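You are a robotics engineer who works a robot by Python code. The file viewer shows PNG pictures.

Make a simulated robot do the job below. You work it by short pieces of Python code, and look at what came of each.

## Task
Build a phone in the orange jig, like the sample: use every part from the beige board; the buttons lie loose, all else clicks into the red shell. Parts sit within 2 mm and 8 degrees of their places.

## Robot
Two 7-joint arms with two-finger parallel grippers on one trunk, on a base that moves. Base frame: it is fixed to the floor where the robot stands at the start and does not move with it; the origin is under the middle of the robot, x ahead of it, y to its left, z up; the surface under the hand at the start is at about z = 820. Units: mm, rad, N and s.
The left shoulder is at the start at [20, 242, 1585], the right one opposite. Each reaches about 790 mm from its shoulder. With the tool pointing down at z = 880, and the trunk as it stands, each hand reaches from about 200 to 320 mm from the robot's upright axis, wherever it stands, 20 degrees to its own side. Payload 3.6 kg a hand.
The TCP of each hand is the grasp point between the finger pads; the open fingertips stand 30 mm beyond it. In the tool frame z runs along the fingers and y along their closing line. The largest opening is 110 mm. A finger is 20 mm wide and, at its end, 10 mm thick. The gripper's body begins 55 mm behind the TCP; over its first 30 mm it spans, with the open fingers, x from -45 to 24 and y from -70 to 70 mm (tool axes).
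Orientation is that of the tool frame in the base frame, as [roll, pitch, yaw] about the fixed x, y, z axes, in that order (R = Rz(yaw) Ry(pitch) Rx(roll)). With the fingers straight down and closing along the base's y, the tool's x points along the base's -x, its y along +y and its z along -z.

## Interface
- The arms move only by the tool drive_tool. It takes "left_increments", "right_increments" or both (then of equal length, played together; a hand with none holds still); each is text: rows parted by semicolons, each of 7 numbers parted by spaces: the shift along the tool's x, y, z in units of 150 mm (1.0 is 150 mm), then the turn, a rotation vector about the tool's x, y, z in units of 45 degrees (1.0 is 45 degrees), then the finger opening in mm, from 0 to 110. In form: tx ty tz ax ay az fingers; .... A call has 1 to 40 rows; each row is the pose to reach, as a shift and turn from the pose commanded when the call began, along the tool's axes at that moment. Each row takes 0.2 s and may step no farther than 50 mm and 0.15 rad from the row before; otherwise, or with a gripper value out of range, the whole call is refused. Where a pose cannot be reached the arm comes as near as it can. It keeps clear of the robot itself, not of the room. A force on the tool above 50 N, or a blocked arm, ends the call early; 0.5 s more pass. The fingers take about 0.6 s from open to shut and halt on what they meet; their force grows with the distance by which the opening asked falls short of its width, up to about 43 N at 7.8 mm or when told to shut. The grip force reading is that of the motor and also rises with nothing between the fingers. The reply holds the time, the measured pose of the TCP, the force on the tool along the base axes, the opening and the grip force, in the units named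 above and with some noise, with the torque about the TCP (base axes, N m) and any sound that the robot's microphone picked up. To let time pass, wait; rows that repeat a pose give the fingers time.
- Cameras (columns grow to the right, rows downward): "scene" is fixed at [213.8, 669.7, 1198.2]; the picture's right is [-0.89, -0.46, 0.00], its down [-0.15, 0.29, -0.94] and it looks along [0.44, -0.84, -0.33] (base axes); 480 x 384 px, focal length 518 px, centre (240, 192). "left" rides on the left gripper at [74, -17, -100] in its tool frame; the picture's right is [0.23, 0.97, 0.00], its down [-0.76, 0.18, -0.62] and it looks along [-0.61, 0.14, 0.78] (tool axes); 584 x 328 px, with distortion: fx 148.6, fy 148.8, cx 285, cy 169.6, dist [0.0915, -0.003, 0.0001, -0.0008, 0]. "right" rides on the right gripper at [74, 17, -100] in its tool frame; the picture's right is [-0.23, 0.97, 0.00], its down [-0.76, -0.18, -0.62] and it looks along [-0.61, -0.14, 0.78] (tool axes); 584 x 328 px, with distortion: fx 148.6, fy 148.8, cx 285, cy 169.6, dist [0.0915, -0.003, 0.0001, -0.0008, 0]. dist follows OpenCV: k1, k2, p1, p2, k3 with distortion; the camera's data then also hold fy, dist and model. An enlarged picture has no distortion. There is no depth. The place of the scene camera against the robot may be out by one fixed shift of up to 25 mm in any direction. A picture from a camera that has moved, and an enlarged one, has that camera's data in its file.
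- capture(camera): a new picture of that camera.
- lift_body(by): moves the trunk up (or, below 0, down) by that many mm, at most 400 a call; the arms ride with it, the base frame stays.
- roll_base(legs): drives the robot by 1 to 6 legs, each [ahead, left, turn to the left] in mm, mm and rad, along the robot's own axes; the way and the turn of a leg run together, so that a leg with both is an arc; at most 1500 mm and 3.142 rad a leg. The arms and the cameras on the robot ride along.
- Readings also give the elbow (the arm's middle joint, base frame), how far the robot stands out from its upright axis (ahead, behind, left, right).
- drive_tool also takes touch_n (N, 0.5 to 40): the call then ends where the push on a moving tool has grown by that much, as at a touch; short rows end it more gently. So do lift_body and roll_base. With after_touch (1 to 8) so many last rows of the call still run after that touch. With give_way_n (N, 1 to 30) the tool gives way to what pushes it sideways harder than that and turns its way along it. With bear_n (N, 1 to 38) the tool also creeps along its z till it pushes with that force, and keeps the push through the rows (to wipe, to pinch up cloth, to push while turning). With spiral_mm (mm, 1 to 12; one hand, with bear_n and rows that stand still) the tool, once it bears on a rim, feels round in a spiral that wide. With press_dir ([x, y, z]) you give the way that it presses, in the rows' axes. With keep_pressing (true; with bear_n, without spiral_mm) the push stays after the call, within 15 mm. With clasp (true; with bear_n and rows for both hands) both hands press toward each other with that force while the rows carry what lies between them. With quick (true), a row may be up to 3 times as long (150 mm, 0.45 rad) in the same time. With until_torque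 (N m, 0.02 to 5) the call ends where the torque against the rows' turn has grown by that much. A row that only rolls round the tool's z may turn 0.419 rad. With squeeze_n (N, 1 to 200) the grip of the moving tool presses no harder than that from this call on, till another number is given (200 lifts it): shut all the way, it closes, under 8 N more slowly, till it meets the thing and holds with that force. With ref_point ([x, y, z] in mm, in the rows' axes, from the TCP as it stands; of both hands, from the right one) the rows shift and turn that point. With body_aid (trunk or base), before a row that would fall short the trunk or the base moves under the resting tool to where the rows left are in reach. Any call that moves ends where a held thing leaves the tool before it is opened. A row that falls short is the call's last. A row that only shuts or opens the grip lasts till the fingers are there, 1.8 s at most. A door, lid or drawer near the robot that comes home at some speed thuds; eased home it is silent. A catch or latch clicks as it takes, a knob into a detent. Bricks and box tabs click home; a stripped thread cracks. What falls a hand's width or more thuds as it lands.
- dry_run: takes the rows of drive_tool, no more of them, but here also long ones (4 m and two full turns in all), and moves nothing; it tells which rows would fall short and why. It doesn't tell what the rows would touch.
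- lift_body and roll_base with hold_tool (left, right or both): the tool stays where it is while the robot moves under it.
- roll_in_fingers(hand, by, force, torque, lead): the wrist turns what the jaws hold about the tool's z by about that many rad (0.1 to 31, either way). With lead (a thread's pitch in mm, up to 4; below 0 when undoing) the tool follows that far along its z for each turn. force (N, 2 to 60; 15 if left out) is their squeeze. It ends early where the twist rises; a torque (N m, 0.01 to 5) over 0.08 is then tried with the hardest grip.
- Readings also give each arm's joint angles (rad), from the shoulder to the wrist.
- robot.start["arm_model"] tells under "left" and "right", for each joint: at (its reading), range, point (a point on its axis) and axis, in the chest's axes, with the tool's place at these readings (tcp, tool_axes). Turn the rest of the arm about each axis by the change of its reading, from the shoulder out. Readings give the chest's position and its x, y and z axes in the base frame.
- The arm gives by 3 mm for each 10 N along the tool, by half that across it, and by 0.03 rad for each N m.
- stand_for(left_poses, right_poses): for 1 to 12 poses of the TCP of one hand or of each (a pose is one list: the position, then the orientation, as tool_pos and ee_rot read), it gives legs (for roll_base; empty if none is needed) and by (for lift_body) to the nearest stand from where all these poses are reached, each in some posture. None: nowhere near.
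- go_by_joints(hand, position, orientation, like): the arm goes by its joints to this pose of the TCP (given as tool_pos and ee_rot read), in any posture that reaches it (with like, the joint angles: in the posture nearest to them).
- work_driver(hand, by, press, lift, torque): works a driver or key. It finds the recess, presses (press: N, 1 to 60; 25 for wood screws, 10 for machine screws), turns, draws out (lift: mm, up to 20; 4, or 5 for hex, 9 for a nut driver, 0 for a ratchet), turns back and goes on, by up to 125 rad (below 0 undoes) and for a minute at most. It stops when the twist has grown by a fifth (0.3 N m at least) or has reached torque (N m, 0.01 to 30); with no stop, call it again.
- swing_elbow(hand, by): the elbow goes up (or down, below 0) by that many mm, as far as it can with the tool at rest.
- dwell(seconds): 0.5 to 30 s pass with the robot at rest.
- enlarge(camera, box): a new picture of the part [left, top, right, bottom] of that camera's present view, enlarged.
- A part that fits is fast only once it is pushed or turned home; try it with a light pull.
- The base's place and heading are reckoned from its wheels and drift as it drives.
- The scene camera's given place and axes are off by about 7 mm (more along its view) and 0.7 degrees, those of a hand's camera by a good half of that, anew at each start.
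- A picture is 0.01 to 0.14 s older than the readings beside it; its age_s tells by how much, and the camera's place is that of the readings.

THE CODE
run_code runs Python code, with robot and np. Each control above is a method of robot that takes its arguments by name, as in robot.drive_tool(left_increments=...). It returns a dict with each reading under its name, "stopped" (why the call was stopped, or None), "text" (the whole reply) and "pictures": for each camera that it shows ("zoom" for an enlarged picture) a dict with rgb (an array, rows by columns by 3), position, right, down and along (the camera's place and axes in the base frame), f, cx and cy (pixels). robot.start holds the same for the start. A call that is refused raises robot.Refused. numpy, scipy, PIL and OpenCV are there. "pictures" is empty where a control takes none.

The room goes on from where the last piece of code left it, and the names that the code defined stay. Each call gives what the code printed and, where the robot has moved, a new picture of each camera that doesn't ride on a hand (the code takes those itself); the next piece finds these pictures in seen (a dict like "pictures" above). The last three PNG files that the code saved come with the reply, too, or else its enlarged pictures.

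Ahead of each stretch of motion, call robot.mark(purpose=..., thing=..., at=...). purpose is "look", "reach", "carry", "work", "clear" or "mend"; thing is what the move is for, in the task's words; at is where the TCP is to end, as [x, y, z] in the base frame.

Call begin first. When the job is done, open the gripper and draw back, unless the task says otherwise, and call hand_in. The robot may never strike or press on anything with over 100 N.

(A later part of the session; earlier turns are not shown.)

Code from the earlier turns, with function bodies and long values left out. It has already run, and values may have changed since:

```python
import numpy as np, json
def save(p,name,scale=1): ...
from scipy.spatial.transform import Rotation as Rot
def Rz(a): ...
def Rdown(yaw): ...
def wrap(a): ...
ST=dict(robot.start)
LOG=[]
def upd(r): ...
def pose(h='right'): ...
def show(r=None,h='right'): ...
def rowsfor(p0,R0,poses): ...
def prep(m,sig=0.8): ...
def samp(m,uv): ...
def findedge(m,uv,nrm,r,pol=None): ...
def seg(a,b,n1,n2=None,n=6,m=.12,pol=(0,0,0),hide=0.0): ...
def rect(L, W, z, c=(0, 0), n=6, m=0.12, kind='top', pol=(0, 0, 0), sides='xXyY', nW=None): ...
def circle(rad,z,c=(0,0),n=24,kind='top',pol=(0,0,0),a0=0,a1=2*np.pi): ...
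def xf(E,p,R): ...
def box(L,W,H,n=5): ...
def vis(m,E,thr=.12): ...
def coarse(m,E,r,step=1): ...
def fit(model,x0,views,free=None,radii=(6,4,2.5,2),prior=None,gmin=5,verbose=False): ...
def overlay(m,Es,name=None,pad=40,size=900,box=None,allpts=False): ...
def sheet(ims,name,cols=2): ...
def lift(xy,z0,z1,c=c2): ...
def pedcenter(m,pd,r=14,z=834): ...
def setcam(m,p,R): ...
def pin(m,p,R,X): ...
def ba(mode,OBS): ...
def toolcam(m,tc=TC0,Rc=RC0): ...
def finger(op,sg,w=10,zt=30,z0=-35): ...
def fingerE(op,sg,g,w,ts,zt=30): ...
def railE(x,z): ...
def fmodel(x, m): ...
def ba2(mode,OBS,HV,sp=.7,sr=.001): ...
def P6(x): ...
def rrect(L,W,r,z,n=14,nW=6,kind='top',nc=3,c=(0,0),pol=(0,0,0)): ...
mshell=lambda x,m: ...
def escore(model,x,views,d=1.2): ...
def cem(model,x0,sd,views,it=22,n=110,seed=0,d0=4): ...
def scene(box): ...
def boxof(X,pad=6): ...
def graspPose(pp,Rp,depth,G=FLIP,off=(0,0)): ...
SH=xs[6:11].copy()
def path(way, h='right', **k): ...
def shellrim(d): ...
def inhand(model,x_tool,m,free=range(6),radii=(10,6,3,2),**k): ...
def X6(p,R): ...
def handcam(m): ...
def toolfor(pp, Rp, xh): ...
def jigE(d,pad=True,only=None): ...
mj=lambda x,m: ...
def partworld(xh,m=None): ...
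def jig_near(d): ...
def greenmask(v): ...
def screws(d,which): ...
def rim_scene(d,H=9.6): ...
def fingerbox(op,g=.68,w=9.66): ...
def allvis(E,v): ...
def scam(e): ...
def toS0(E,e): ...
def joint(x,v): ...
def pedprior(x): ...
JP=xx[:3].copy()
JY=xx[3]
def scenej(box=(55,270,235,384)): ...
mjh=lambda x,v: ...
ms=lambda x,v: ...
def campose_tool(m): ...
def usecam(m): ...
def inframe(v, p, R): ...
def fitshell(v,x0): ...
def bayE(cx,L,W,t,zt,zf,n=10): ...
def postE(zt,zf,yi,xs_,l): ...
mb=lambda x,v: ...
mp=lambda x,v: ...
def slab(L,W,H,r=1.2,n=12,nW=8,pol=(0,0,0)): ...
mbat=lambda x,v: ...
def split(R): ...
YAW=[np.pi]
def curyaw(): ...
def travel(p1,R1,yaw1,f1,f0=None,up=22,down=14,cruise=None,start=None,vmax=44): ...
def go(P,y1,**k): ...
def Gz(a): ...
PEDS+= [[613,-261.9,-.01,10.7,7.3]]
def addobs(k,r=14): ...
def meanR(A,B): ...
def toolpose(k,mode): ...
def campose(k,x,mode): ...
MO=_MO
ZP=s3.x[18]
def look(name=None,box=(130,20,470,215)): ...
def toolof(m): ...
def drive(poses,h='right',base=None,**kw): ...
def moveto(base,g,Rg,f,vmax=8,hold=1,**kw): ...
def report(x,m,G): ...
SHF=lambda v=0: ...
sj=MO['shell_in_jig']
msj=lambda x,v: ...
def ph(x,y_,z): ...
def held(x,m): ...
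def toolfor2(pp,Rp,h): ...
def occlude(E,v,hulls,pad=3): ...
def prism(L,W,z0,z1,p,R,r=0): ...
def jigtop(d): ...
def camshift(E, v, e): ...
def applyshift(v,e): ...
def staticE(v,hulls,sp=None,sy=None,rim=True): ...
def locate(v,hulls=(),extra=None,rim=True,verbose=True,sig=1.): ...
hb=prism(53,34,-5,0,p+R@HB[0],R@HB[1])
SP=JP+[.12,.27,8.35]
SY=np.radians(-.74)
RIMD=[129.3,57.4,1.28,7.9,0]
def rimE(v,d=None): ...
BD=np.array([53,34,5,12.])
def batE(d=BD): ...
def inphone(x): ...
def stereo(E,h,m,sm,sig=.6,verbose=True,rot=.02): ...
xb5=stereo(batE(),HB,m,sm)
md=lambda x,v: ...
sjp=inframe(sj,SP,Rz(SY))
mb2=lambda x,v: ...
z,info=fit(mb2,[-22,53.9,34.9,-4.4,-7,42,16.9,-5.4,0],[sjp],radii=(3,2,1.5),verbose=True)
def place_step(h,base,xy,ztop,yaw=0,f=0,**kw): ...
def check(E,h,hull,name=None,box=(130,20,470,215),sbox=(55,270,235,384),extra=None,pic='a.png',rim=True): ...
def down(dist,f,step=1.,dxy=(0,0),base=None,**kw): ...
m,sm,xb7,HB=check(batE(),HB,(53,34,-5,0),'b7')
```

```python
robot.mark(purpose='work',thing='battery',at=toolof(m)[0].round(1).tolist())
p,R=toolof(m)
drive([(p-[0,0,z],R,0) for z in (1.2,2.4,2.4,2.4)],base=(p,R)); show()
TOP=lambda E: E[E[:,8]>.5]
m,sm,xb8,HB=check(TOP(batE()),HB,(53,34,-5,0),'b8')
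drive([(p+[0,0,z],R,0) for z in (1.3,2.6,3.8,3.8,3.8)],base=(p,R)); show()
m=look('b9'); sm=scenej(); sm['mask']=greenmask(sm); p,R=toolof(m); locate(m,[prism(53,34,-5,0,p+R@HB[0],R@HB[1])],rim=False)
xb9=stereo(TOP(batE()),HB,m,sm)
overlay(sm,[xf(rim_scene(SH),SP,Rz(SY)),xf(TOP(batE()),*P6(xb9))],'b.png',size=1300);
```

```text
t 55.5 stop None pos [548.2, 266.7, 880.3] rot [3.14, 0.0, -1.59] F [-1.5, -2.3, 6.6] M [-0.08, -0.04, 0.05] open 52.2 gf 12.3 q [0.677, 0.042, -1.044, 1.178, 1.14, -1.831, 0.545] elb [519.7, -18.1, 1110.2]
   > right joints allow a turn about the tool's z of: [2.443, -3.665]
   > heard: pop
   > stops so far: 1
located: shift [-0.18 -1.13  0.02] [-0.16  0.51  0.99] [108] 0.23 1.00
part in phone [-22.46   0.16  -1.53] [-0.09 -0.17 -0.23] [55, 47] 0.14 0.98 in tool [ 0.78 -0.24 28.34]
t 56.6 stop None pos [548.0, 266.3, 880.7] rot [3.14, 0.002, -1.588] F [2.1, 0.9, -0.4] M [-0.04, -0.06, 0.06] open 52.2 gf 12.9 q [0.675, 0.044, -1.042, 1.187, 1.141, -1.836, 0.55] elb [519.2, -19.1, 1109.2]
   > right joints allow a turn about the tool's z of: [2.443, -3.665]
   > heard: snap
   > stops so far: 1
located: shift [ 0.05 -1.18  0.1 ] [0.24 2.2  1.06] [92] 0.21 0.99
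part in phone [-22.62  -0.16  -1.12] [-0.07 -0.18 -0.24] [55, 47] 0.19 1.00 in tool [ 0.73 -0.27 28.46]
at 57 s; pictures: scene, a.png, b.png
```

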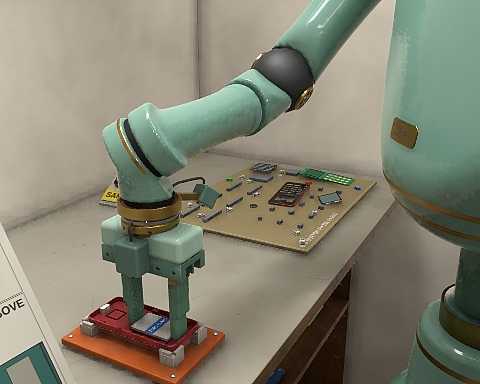

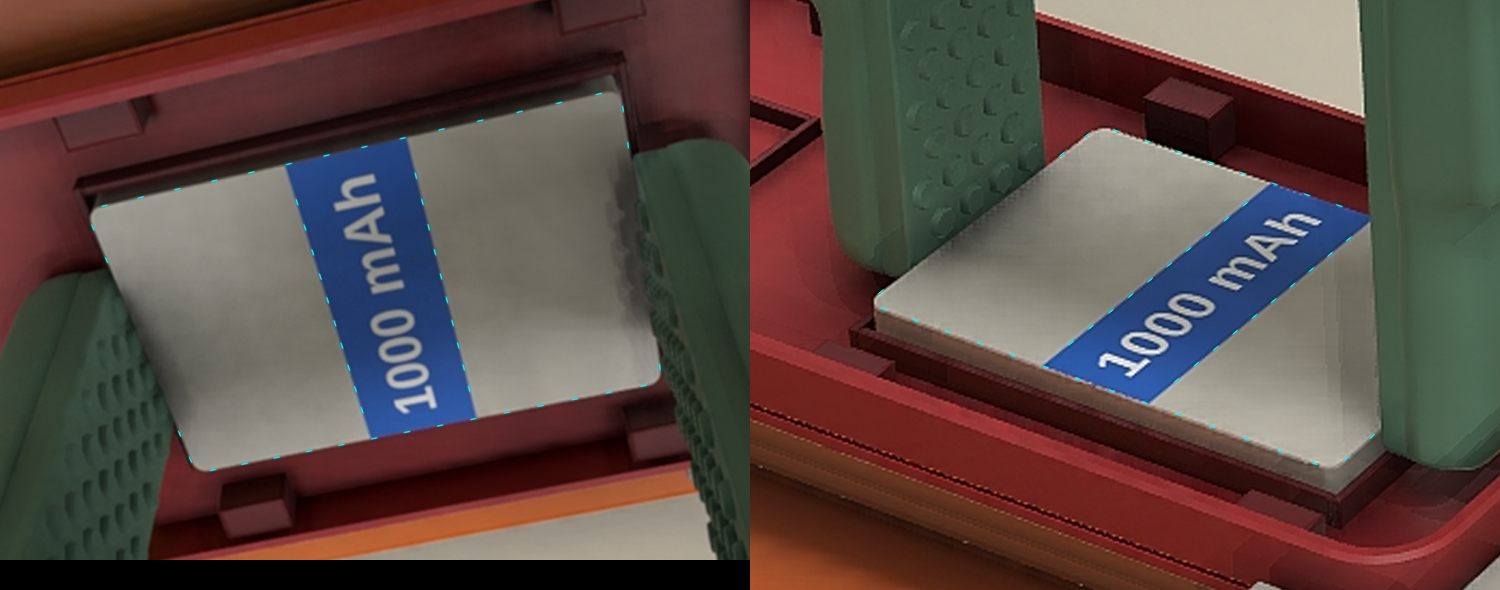

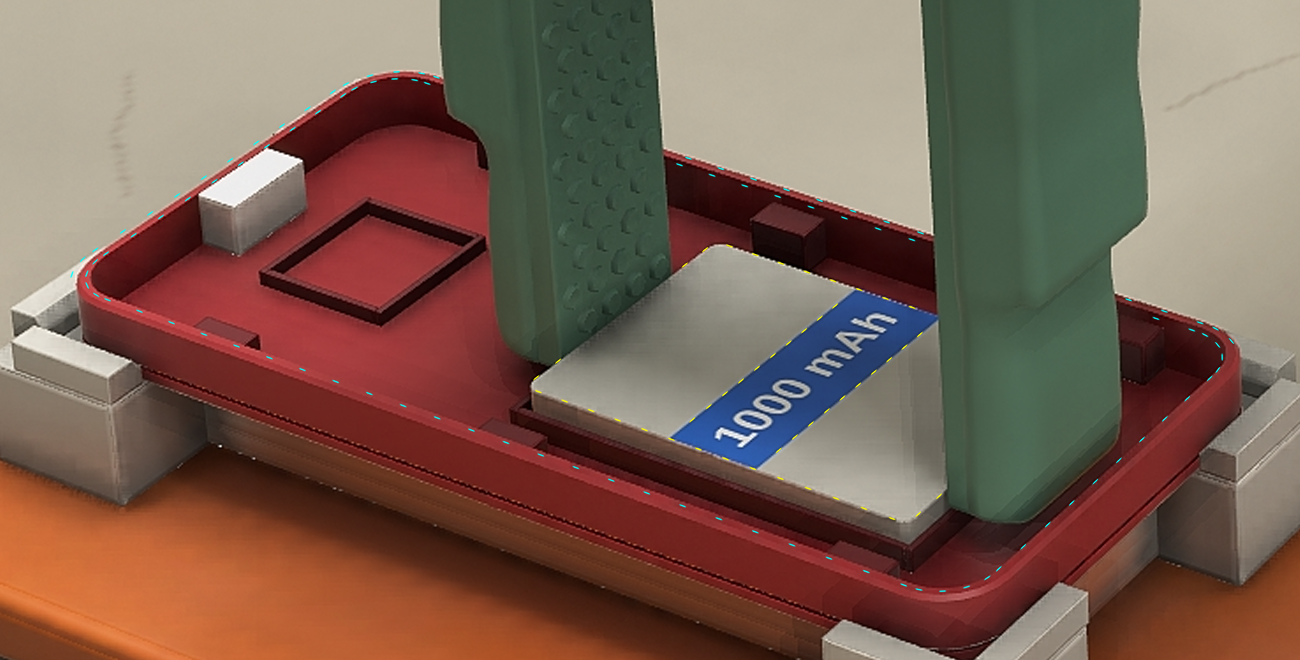

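```python
def shellnow(m,sm,hulls=(),x0=None,verbose=True):
    def md(x,v):
        p,R=P6(x)
        if v is sm: E=np.vstack([rim_scene([130.1,58,1.66,8.2,0]),postE(-1.58,-6.7,23,[-48,0,42],7.9)[::2]]) if False else rim_scene([130.1,58,1.66,8.2,0])
        else: E=rrect(126.8,54.7,6.5,0,n=20,nW=9,nc=3,pol=(1,.3,.3))
        return occlude(xf(E,p,R),v,list(hulls))
    x0=np.r_[SP,0,0,SY] if x0 is None else x0
    x=cem(md,x0,[.4,.4,.4,.004,.004,.002],[m,sm],it=10,n=60,d0=3)
    x,info=fit(md,x,[m,sm],radii=(3,2,1.5))
    if verbose: print('shell in jig',Rz(-JY)@(x[:3]-JP),np.degrees(x[3:6]),info['n'],'%.2f %.2f'%(info['med'],info['inl']))
    return x
def rel(xa,xb):
    pa,Ra=P6(xa); pb,Rb=P6(xb); return Rb.T@(pa-pb),np.degrees(Rot.from_matrix(Rb.T@Ra).as_euler('xyz'))
xs9=shellnow(m,sm,[prism(53,34,-5,0,*P6(xb9))]); print('battery in shell',rel(xb9,xs9))
for l in LOG[-3:]: print(l['time_s'],[k for k in l.keys() if 'hear' in k or 'sound' in k],l.get('heard'))
overlay(m,[xf(rrect(126.8,54.7,6.5,0),*P6(xs9))],'a.png',size=1300);
```

```text
shell in jig [-0.32  0.08  8.71] [-0.06  0.08 -0.68] [52, 75] 0.13 0.94
battery in shell (array([-22.18,   0.05,  -1.51]), array([-0.01, -0.26, -0.3 ]))
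54.7 ['heard'] snap
55.5 ['heard'] pop
56.6 ['heard'] snap
at 57 s; pictures: a.png
```

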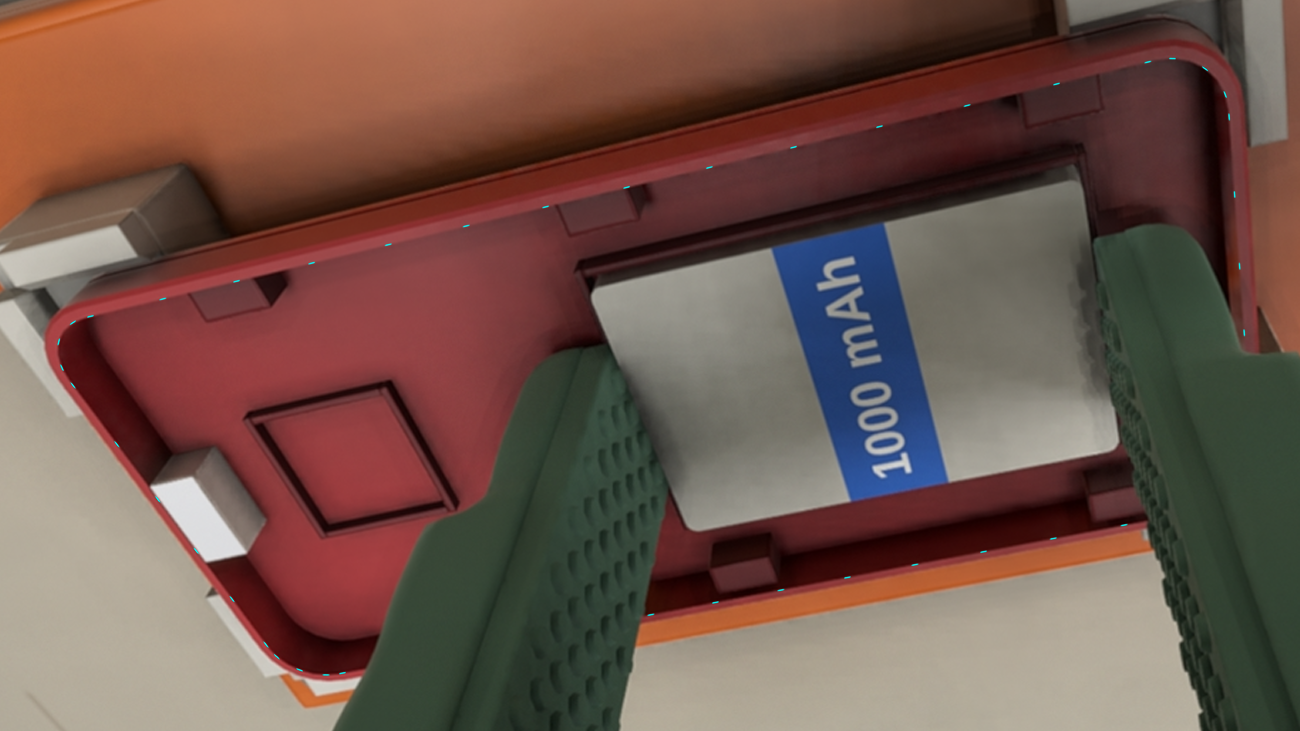

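```python
def spkE(d,foot=True):
    r1,r2,dz,H=d
    E=[circle(r1,0,n=28,pol=(1,1,1)),circle(r2,-dz,n=28,pol=(-.5,-.7,-1))]
    if foot: E.append(circle(r2,-H,n=28,kind='foot'))
    return np.vstack(E)
msp=lambda x,v: xf(spkE(x[3:7]),x[:3],np.eye(3))
SVW=[MO[k] for k in('b1','v2','scene','start','v4')]
xsp=cem(msp,[655.5,-208,830,6.7,8,.3,3.5],[1,1,.7,.2,.2,.1,.3],SVW,it=18,n=90,d0=4)
xsp,info=fit(msp,xsp,SVW,radii=(2.5,2,1.5),verbose=True); print(ZP-7)
sheet([overlay(v,msp(xsp,v),size=450,pad=15) for v in SVW[:4]],'a.png')
```

```text
[ 655.04 -205.52  830.07    6.55    7.91    0.3     3.37] {'n': array([67, 58, 34, 60, 60]), 'med': np.float64(0.27), 'inl': np.float64(0.96), 'sd': array([0.02, 0.02, 0.04, 0.02, 0.02, 0.06, 0.08])}
826.4179100971471
at 57 s; pictures: a.png
```

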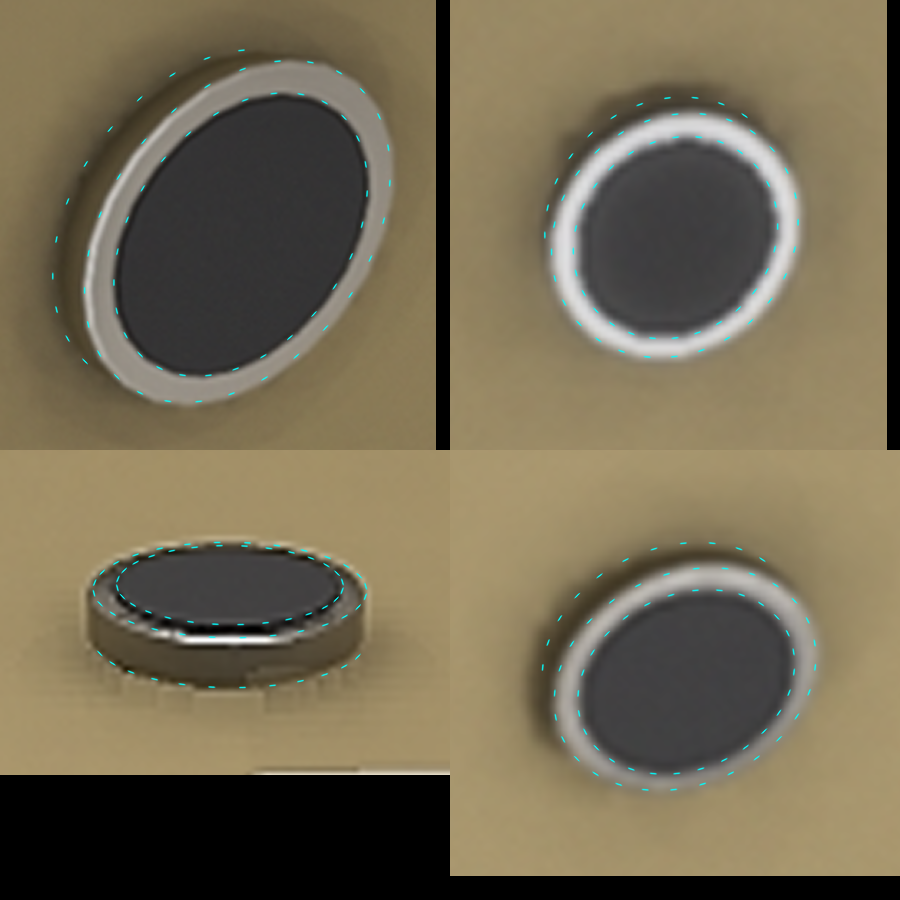

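```python
ZB=ZP-7
def pedE(skip=()):
    return np.vstack([xf(np.vstack([rect(pd[3],pd[4],0,n=8 if pd[3]>20 else 4,nW=8 if pd[4]>20 else 3,m=.15)]),[pd[0],pd[1],ZP],Rz(pd[2])) for j,pd in enumerate(PEDS) if j not in skip])
def locate_board(v,hulls=(),extra=None,verbose=True):
    E=pedE()
    if extra is not None: E=np.vstack([E,extra])
    E=occlude(E,v,list(hulls)); E=E[vis(v,E)[0]]
    md=lambda e,v: camshift(E,v,e)
    e=cem(md,np.zeros(6),[.7,.7,.7,0,0,0],[v],it=10,n=60,d0=4)
    e,info=fit(md,e,[v],radii=(4,3,2,1.5),prior=lambda e:np.r_[e[:3]/1.5,e[3:]/.003])
    applyshift(v,e); v['E']=E
    if verbose: print('located: shift',e[:3],e[3:]*1e3,info['n'],'%.2f'%info['med'],'%.2f'%info['inl'],'sd',info['sd'][:3])
    return e,info
p,R=toolof(m)
robot.mark(purpose='clear',thing='battery',at=(p+[0,0,22]).round(1).tolist())
drive([(p,R,57)],base=(p,R),squeeze_n=10); show()
g=np.array([xsp[0],xsp[1],ZB+1.6+30]); Rg=Rdown(np.radians(215))
robot.mark(purpose='reach',thing='speaker',at=g.round(1).tolist())
P,y1=travel(g+[0,0,12],Rg,np.radians(215),24,f0=57,up=25,down=22,start=(p,R)); print(len(P))
def go(P,y1,base=None,**k):
    p0,R0=pose() if base is None else base
    t=robot.dry_run(right_increments=rowsfor(p0,R0,P))['text']
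    if 'every row is in reach' not in t: print('NOT MOVED',t); return False
    drive(P+[P[-1]] if len(P)<40 else P,base=base,**k); YAW[0]=y1; return True
if go(P,y1,base=(p,R)): show()
m=look('s1',box=(60,0,540,215)); locate_board(m); print('tool',toolof(m)[0],'aim',g+[0,0,12])
x1,info=fit(msp,xsp,[m],free=[0,1],radii=(5,3,2),verbose=True)
overlay(m,[m['E'],msp(x1,m)],'a.png',size=1400)
sj=scenej(); save(sj,'b.png',1.0)
```

```text
t 57.5 stop None pos [547.7, 266.5, 880.7] rot [3.135, -0.003, -1.588] F [1.1, 0.8, -1.0] M [0.02, 0.01, 0.0] open 57.3 gf 0.1 q [0.677, 0.044, -1.04, 1.185, 1.148, -1.841, 0.55] elb [519.2, -19.1, 1109.2]
   > right joints allow a turn about the tool's z of: [2.443, -3.665]
   > stops so far: 1
15
t 61.4 stop None pos [653.8, -206.9, 869.7] rot [3.138, -0.002, -2.533] F [0.6, -0.4, -0.2] M [-0.01, 0.04, 0.06] open 28.7 gf 0.0 q [-0.26, 1.285, -0.492, 1.805, 1.3, -1.068, 0.759] elb [531.7, -384.9, 1248.5]
   > right joints allow a turn about the tool's z of: [2.269, -3.665]
   > stops so far: 1
located: shift [0.78 0.61 0.48] [ 0.96 -0.2   2.13] [103] 0.32 0.95 sd [0.12 0.1  0.06]
tool [ 654.83 -205.48  870.14] aim [ 655.04 -205.52  870.02]
[ 655.08 -205.4   830.07    6.55    7.91    0.3     3.37] {'n': array([62]), 'med': np.float64(0.22), 'inl': np.float64(0.98), 'sd': array([0.02, 0.02])}
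at 61 s; pictures: scene, a.png, b.png
```

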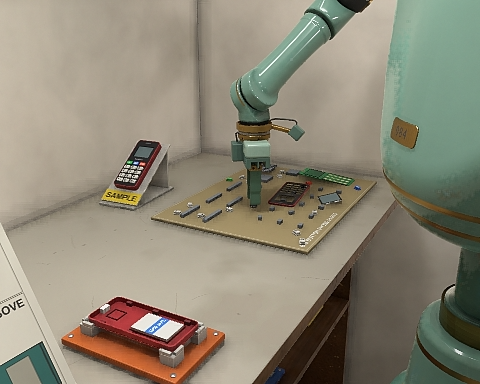

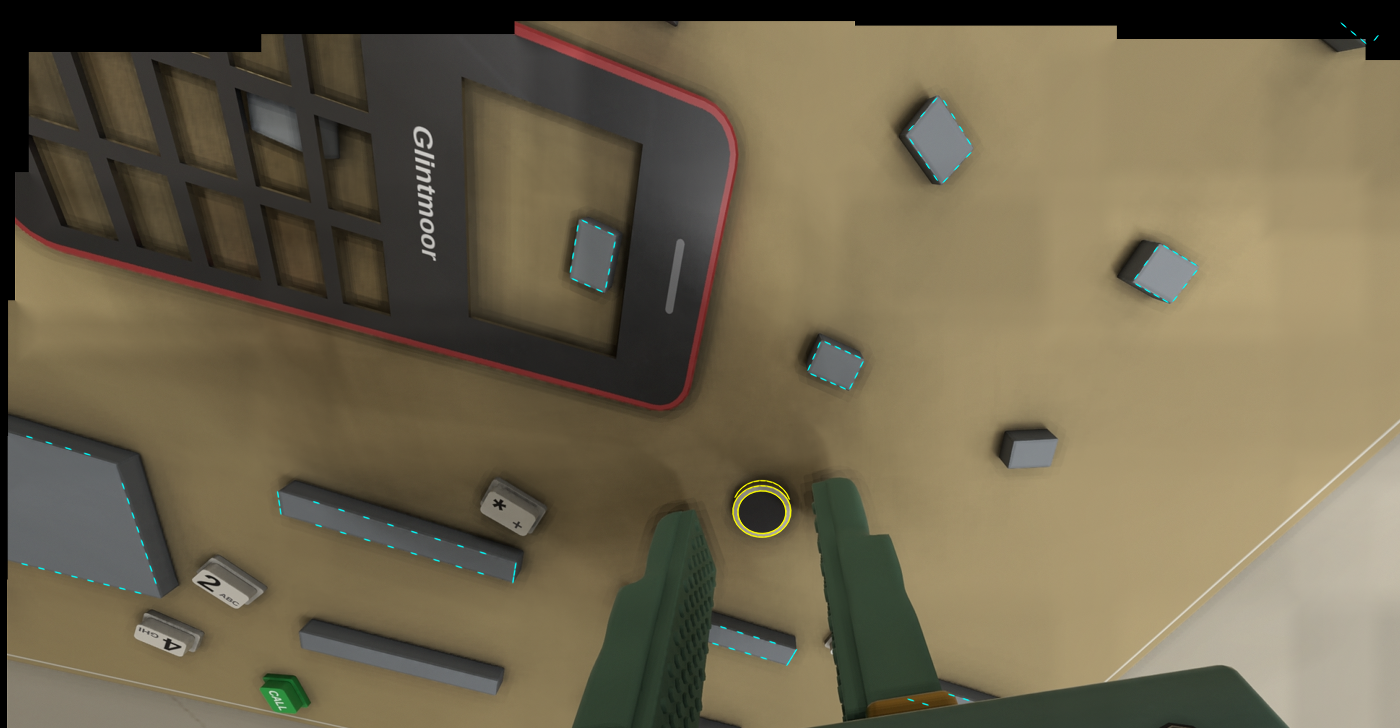

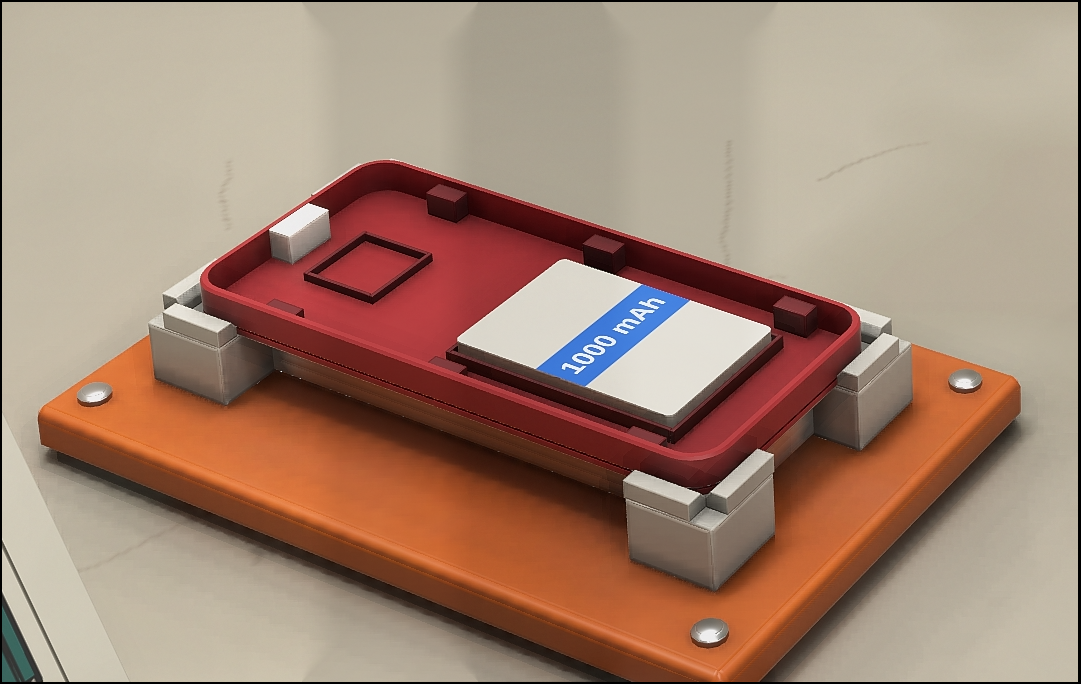

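```python
g=np.array([x1[0],x1[1],ZB+1.6+30])
moveto(toolof(m),g,Rg,24,vmax=6); show()
m=look('s2',box=(60,0,540,215)); locate_board(m); p,R=toolof(m); print('tool',p,'aim',g,np.degrees(Rot.from_matrix(R@Rg.T).as_rotvec()))
```

```text
t 62.6 stop None pos [655.0, -205.0, 858.2] rot [-3.137, -0.004, -2.532] F [-0.2, -0.8, 0.1] M [0.01, 0.01, 0.0] open 25.7 gf 0.0 q [-0.239, 1.239, -0.506, 1.77, 1.272, -1.082, 0.749] elb [528.0, -386.3, 1237.7]
   > right joints allow a turn about the tool's z of: [3.142, -3.84]
   > stops so far: 1
located: shift [-0.37 -0.44 -0.03] [1.08 0.58 1.28] [94] 0.33 0.98 sd [0.09 0.07 0.06]
tool [ 654.43 -204.98  858.14] aim [ 655.08 -205.4   858.02] [-0.29  0.08  0.05]
at 63 s; pictures: scene, 790_zoom.png, 791_zoom.png, 792_zoom.png
```

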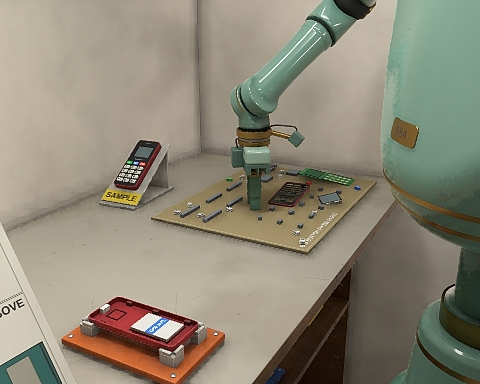

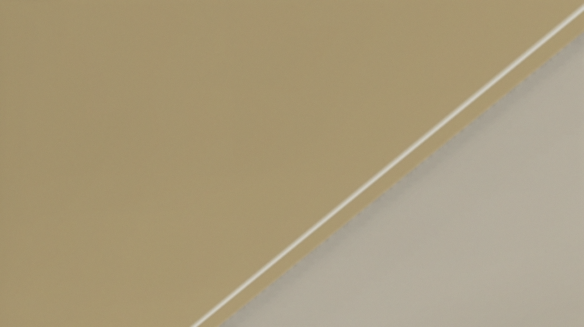

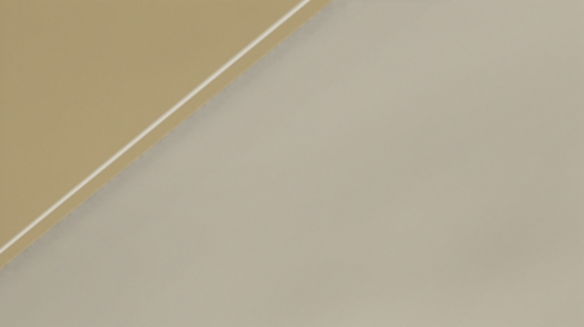

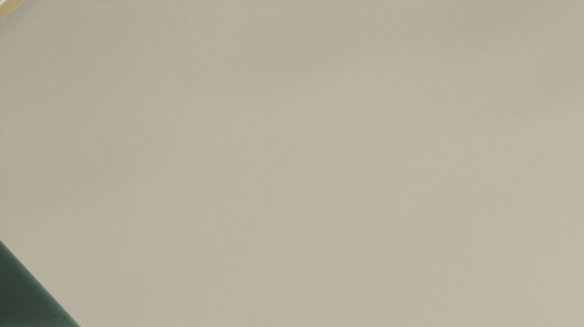

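```python
drive([(p,R,0)],base=(p,R),squeeze_n=12); show()
m=look('s3',box=(60,0,540,215)); locate_board(m); p,R=toolof(m)
x2,info=fit(lambda x,v: xf(spkE(x[3:7],False),x[:3],np.eye(3)),x1,[m],free=[0,1],radii=(6,3,2),verbose=True)
HS=(R.T@(x2[:3]-p),R.T@Rz(np.radians(35))); print(HS[0])
overlay(m,msp(x2,m),'a.png',size=500,pad=60)
# the shell may have shifted in its nest: measure it in the scene picture
def shell_scene(sj,hulls=(),verbose=True):
    global SP,SY
    md=lambda x,v: occlude(xf(rim_scene([130.1,58,1.66,8.2,0]),[x[0],x[1],SP[2]],Rz(x[2])),v,list(hulls))
    x=cem(md,[SP[0],SP[1],SY],[.3,.3,.002],[sj],it=8,n=50,d0=3); x,info=fit(md,x,[sj],radii=(2.5,2,1.5))
    if verbose: print('shell in jig',Rz(-JY)@(np.r_[x[:2],SP[2]]-JP),'%.2f'%np.degrees(x[2]-JY),info['n'],'%.2f'%info['med'])
    return x
xr=shell_scene(MO['shell_in_jig']); SCOFF=np.r_[SP[:2],SY]-xr; print('bias',SCOFF)
def update_shell(sj,hulls=()):
    global SP,SY
    x=shell_scene(sj,hulls,False)+SCOFF; SP=np.r_[x[:2],SP[2]]; SY=x[2]; print('shell in jig',Rz(-JY)@(SP-JP),'%.2f'%np.degrees(SY-JY))
update_shell(sj)
if 14<ST['right_opening']<16.5:
    pt,Rt=toolfor2(ph(42,0,-3.1+8),Rz(SY),HS)
    robot.mark(purpose='carry',thing='speaker',at=(pt-[0,0,8]).round(1).tolist())
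    P,y1=travel(pt,Rt,np.radians(180),0,up=30,down=12,start=(p,R)); print(len(P),pt)
    if go(P,y1,base=(p,R)): show()
    m,sm,xs4,h=check(spkE(xsp[3:]),HS,(16,16,-3.4,0),'s4',pic='b.png'); print('tool',toolof(m)[0])
```

```text
t 63.8 stop None pos [655.4, -204.9, 858.7] rot [-3.137, -0.006, -2.532] F [0.7, -0.7, -0.4] M [0.01, -0.01, 0.0] open 14.9 gf 11.3 q [-0.239, 1.241, -0.506, 1.77, 1.276, -1.084, 0.749] elb [528.3, -386.5, 1236.3]
   > right joints allow a turn about the tool's z of: [3.142, -3.84]
   > stops so far: 1
located: shift [-0.79 -0.16  0.03] [ 1.72 -0.15  1.64] [96] 0.33 0.96 sd [0.11 0.09 0.06]
[ 656.14 -204.8   830.07    6.55    7.91    0.3     3.37] {'n': array([39]), 'med': np.float64(0.37), 'inl': np.float64(0.72), 'sd': array([0.03, 0.03])}
[-1.18 -0.54 28.63]
shell in jig [0.16 0.18 8.35] -0.07 [83] 0.08
bias [-0.04  0.1   0.  ]
shell in jig [-0.25 -0.04  8.35] 0.00
15 [610.12 264.29 886.55]
t 67.2 stop None pos [610.6, 264.1, 889.2] rot [-3.135, -0.001, 3.131] F [-0.5, 0.1, 0.0] M [-0.03, 0.01, 0.0] open 14.9 gf 11.4 q [0.714, 0.016, -0.855, 1.028, 1.079, -1.833, 1.904] elb [523.6, -10.0, 1122.7]
   > right joints allow a turn about the tool's z of: [1.222, -4.887]
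   > stops so far: 1
located: shift [-0.4  -0.21 -1.01] [1.12 0.72 0.86] [61] 0.10 1.00
part in phone [41.75 -0.41  7.83] [-2.52 -0.91  0.06] [49, 9] 0.16 0.97 in tool [-0.15 -0.27 27.25]
tool [610.84 263.67 888.09]
at 67 s; pictures: scene, a.png, b.png
```

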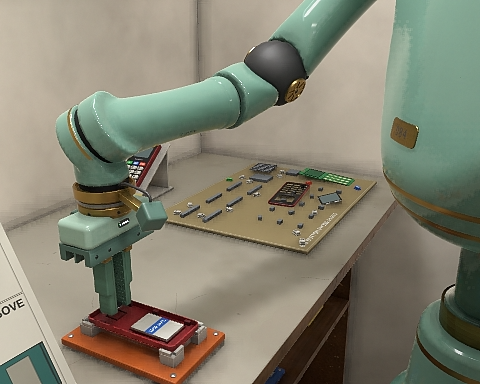

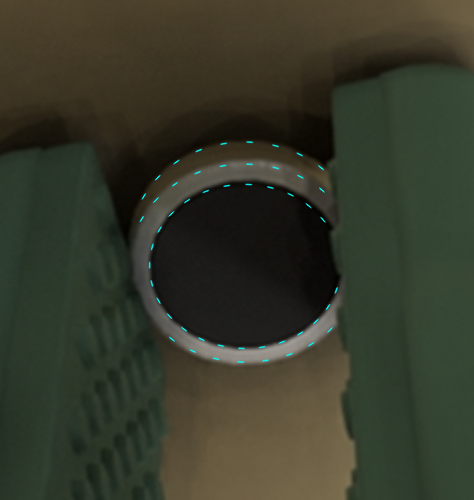

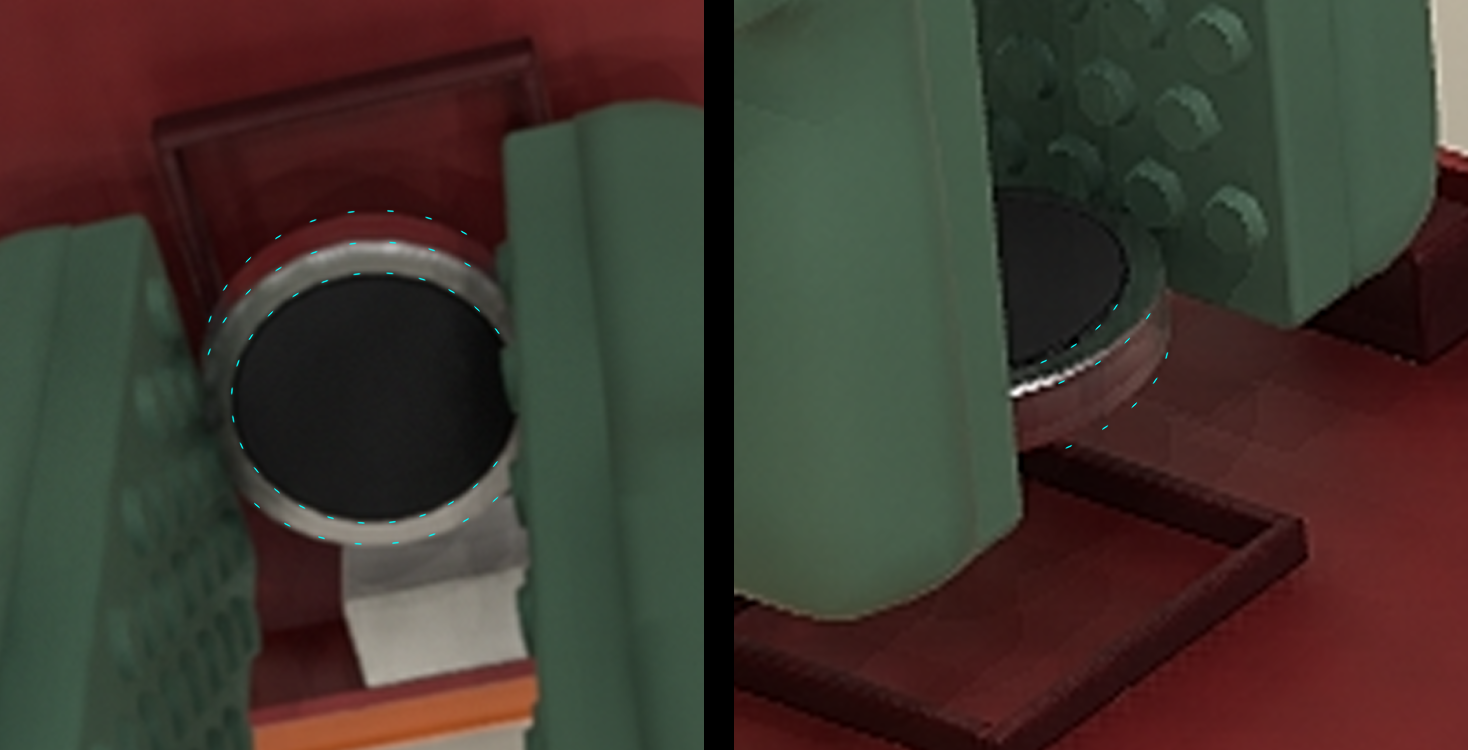

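```python
def fingerhulls(p,R,op,which=(-1,1),g=.1):
    H=[]
    for sg in which:
        a=op/2+g
        H.append(np.array([(x,sg*y,z) for x in(-10,10) for y,z in((a,30),(a+6,30),(a+10,26),(a+10,-30),(a,-30))])@R.T+p)
    return H
def nearfinger(v,p,R,op):
    c=R.T@(v['position']-p)
    return fingerhulls(p,R,op,[sg for sg in(-1,1) if sg*c[1]>op/2])
def stereo2(E,h,m,sm,sig=.5,free=(0,1,2),verbose=True,rot=.01,zprior=None):
    p,R=toolof(m); x0=X6(p+R@h[0],R@h[1]); op=m['op']
    a={k:w for k,w in m.items() if k!='mask'}; b={k:w for k,w in sm.items() if k!='mask'}
    oc={id(a):nearfinger(a,p,R,op),id(b):nearfinger(b,p,R,op)}
    def md(x,v): return occlude(xf(E(v is a) if callable(E) else E,*P6(x)),v,oc[id(v)],pad=2)
    s=np.zeros(6); s[:3]=sig; s[5]=.01*(5 in free)
    x=cem(md,x0,s,[a,b],it=10,n=60,d0=3)
    x,info=fit(md,x,[a,b],free=free,radii=(3,2,1.5),prior=lambda x:np.r_[wrap(x[3:5]-x0[3:5])/rot,wrap(x[5]-x0[5])/.2])
    if verbose: print('part in phone',*inphone(x),info['n'],'%.2f %.2f'%(info['med'],info['inl']),'in tool',held(x,m)[0])
    return x,[overlay(v,md(x,v),size=600,pad=45) for v in(a,b)]
spk2=lambda hand: np.vstack([circle(6.55,0,n=36,pol=(1,1,1))]+([circle(7.91,-.3,n=28,pol=(-.5,-.7,-1))] if hand else [circle(8,-3.37,n=28,kind='foot')]))
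xs4,ims=stereo2(spk2,(h[0],toolof(m)[1].T),m,sm); sheet(ims,'a.png')
```

```text
part in phone [41.47 -0.33  8.29] [0.   0.   0.68] [45, 8] 0.33 0.95 in tool [ 0.14 -0.19 26.79]
at 67 s; pictures: a.png
```

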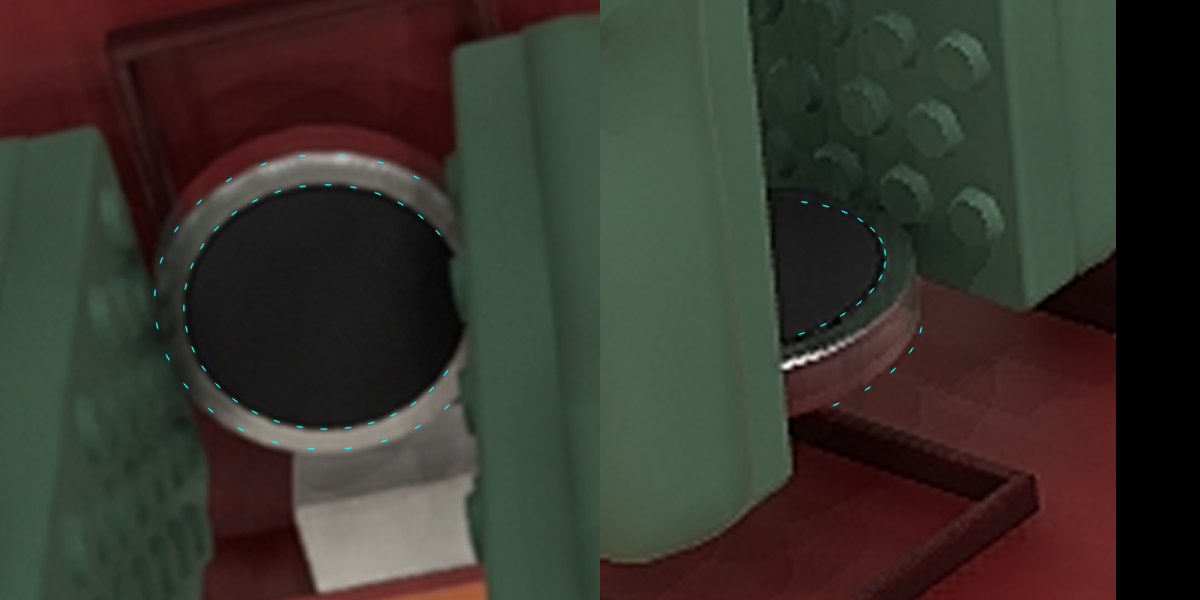

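```python
spk2=lambda hand: np.vstack([circle(6.55,0,n=48,pol=(1,1,1))]+([circle(7.91,-.3,n=28,pol=(-1,-1,-1))] if hand else [circle(7.95,-3.3,n=40,kind='foot')]))
xs4,ims=stereo2(spk2,(h[0],toolof(m)[1].T@Rot.from_euler('y',-.05).as_matrix()),m,sm,free=(0,1,2,3,4),rot=.1)
HS=held(xs4,m); pb,Rb=P6(xs4); cb=pb+Rb@[0,0,-2.5]   # middle of its lower part
p,R=toolof(m); d=ph(42,0,0)-cb; d[2]=0
Rt=Rdown(np.pi+SY); tgt=p+d; tgt[2]=SP[2]-4.9+1.2+30
print(d,tgt-p)
moveto((p,R),tgt,Rt,0,vmax=5); show()
m=look('s5'); sm=scenej(); p,R=toolof(m); locate(m,[prism(16,16,-3.4,0,p+R@HS[0],R@HS[1])]); print('tool',toolof(m)[0]-tgt)
xs5,ims2=stereo2(spk2,HS,m,sm,free=(0,1,2,3,4),rot=.03); sheet(ims+ims2,'a.png')
```

```text
part in phone [41.66 -0.39  7.95] [-2.48 -0.9   0.68] [57, 15] 0.11 1.00 in tool [-0.05 -0.25 27.12]
[0.31 0.5  0.  ] [ 0.31  0.5  -8.78]
t 68.2 stop None pos [609.9, 264.5, 880.0] rot [3.137, -0.006, 3.129] F [-0.8, -0.3, 0.8] M [0.01, 0.04, 0.01] open 14.9 gf 11.8 q [0.714, 0.01, -0.86, 0.991, 1.059, -1.778, 1.869] elb [521.6, -7.5, 1122.1]
   > right joints allow a turn about the tool's z of: [1.222, -4.887]
   > stops so far: 1
located: shift [ 0.4  -0.64 -0.75] [-0.36 -0.83  2.34] [56] 0.25 0.98
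tool [-0.04  0.11 -0.18]
part in phone [41.89  0.48 -1.09] [-1.89 -0.88  0.68] [58, 14] 0.11 1.00 in tool [-0.1  -0.26 27.21]
at 68 s; pictures: scene, a.png
```

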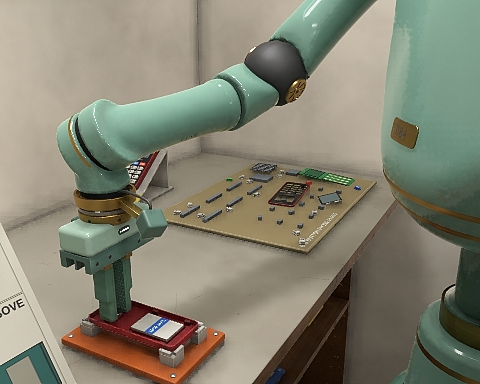

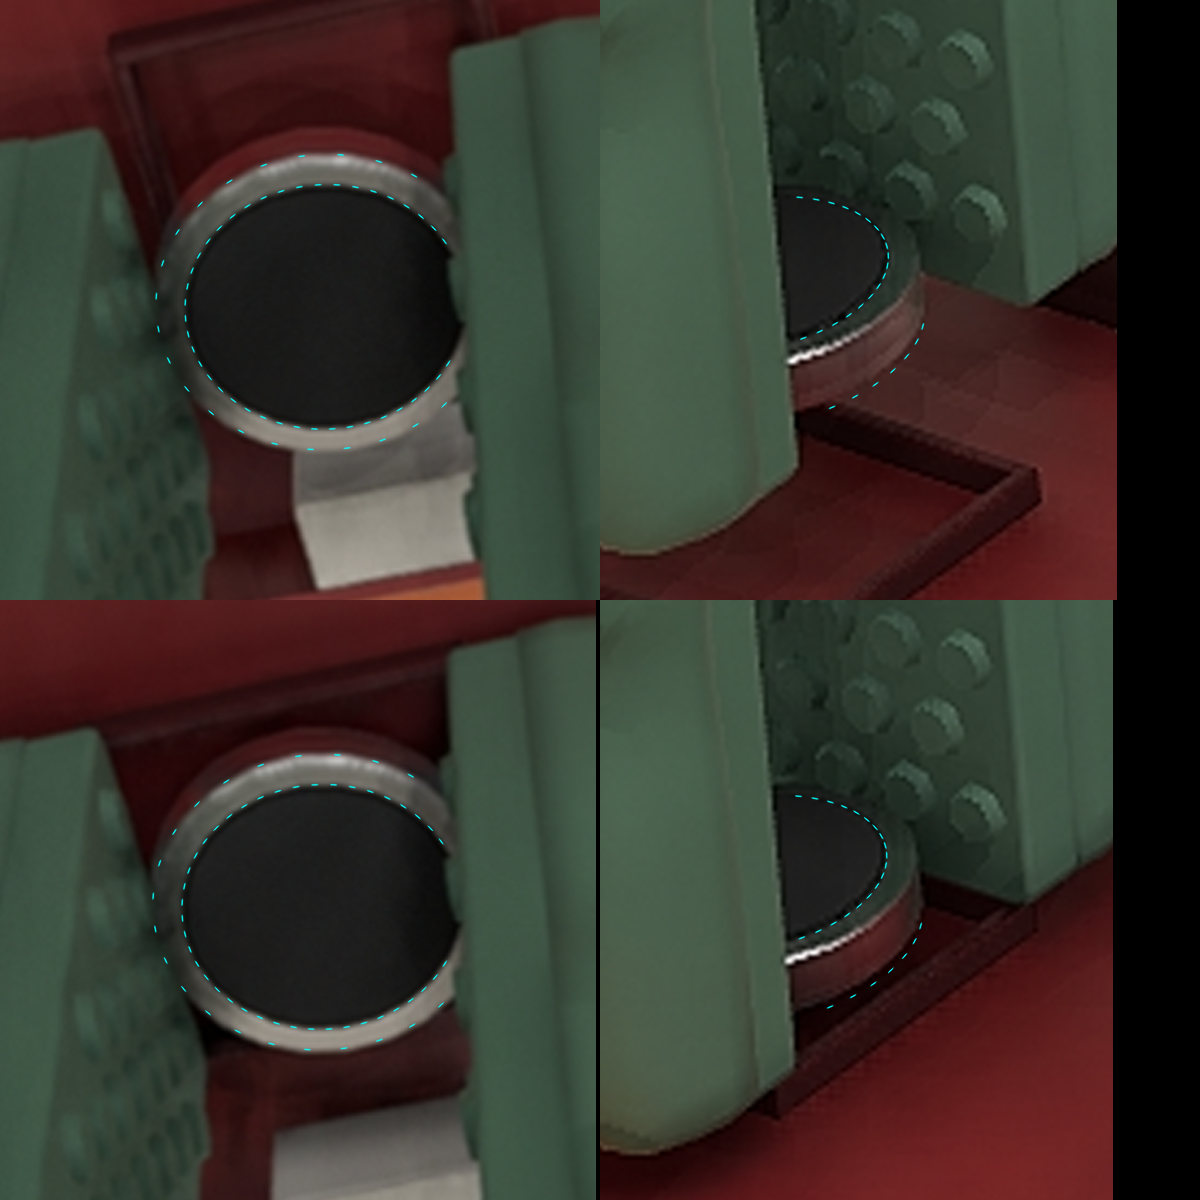

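```python
HS=held(xs5,m)
p,R=toolof(m)
P=[(p+[.1,-.4,-.2],R,0)]+[(p+[.1,-.4,-z],R,0) for z in (.8,1.4,2,2.6,3.2,3.8,4.4)]
drive(P,base=(p,R),touch_n=4); show()
m=look('s6'); sm=scenej(); p,R=toolof(m); locate(m,[prism(16,16,-3.4,0,p+R@HS[0],R@HS[1])]); print('tip in phone',Rz(-SY)@(toolof(m)[0]-SP)-[0,0,30])
xs6,ims=stereo2(spk2,HS,m,sm,free=(0,1,2,3,4),rot=.03); sheet(ims,'a.png')
```

```text
t 69.5 stop stopped in row 4 (right hand): the force on the tool changed by as much as was asked; the commanded pose now lies on the row's line, as far along as the tool got pos [611.4, 262.6, 879.6] rot [3.137, -0.004, 3.129] F [0.6, 0.6, 0.7] M [-0.03, 0.0, -0.01] open 14.9 gf 11.6 q [0.712, 0.012, -0.859, 0.993, 1.059, -1.78, 1.868] elb [522.7, -6.7, 1123.6]
   > right joints allow a turn about the tool's z of: [1.222, -4.887]
   > stops so far: 1
   > stopped in row 4 (right hand): the force on the tool changed by as much as was asked; the commanded pose now lies on the row's line, as far along as the tool got
located: shift [-0.36  0.13 -0.2 ] [2.51 1.1  1.29] [56] 0.09 0.98
tip in phone [42.64 -0.   -4.04]
part in phone [42.45 -0.02 -1.  ] [-1.78 -0.64  0.61] [56, 16] 0.11 0.99 in tool [ 0.04 -0.21 26.95]
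at 70 s; pictures: scene, a.png
```

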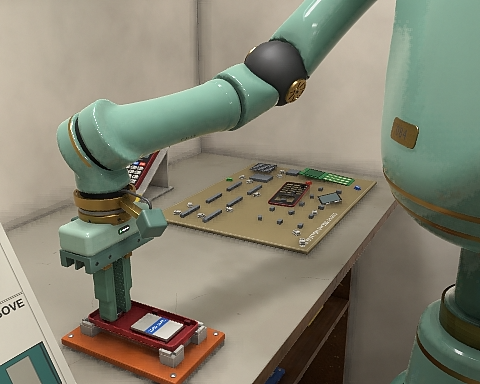

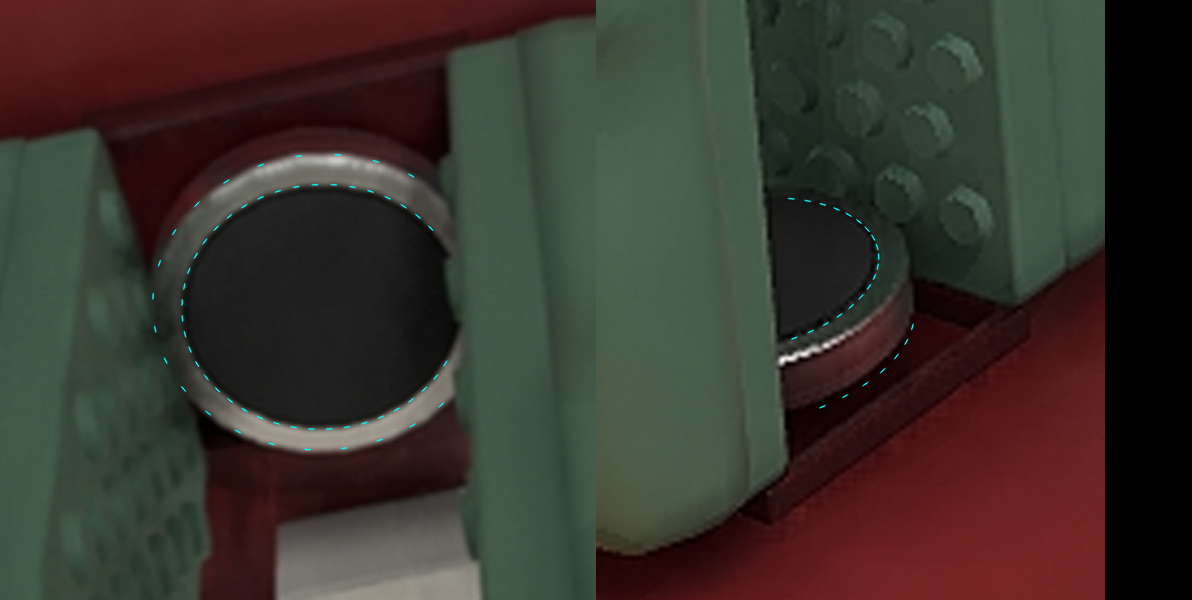

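```python
p,R=toolof(m); q=p+[-.45,0,.15]
drive([(q,R,0),(q,R,0),(q,R,20)],base=(p,R)); show()
m=look('s7'); sm=scenej(); p,R=toolof(m); locate(m,[prism(16,16,-3.4,0,ph(42,0,-3),np.eye(3))]); p,R=toolof(m); print('tip in phone',Rz(-SY)@(p-SP)-[0,0,30])
xs7,ims=stereo2(spk2,(R.T@(ph(42,0,-3)-p),R.T),m,sm,free=(0,1,2,3,4),rot=.1,sig=.7); sheet(ims,'a.png')
```

```text
t 70.4 stop None pos [609.6, 264.7, 878.8] rot [3.137, -0.004, 3.129] F [-0.4, -0.3, -0.4] M [-0.01, -0.02, 0.0] open 19.8 gf 0.0 q [0.71, 0.012, -0.859, 0.997, 1.059, -1.78, 1.871] elb [520.7, -5.0, 1117.7]
   > right joints allow a turn about the tool's z of: [1.222, -4.887]
   > stops so far: 1
located: shift [ 0.79 -1.27  0.31] [2.75 0.75 1.14] [55] 0.12 0.98
tip in phone [41.76 -0.38 -4.62]
part in phone [42.11 -0.2  -2.2 ] [-0.59 -0.74  0.68] [76, 29] 0.20 1.00 in tool [-0.49  0.   27.57]
at 70 s; pictures: scene, a.png
```

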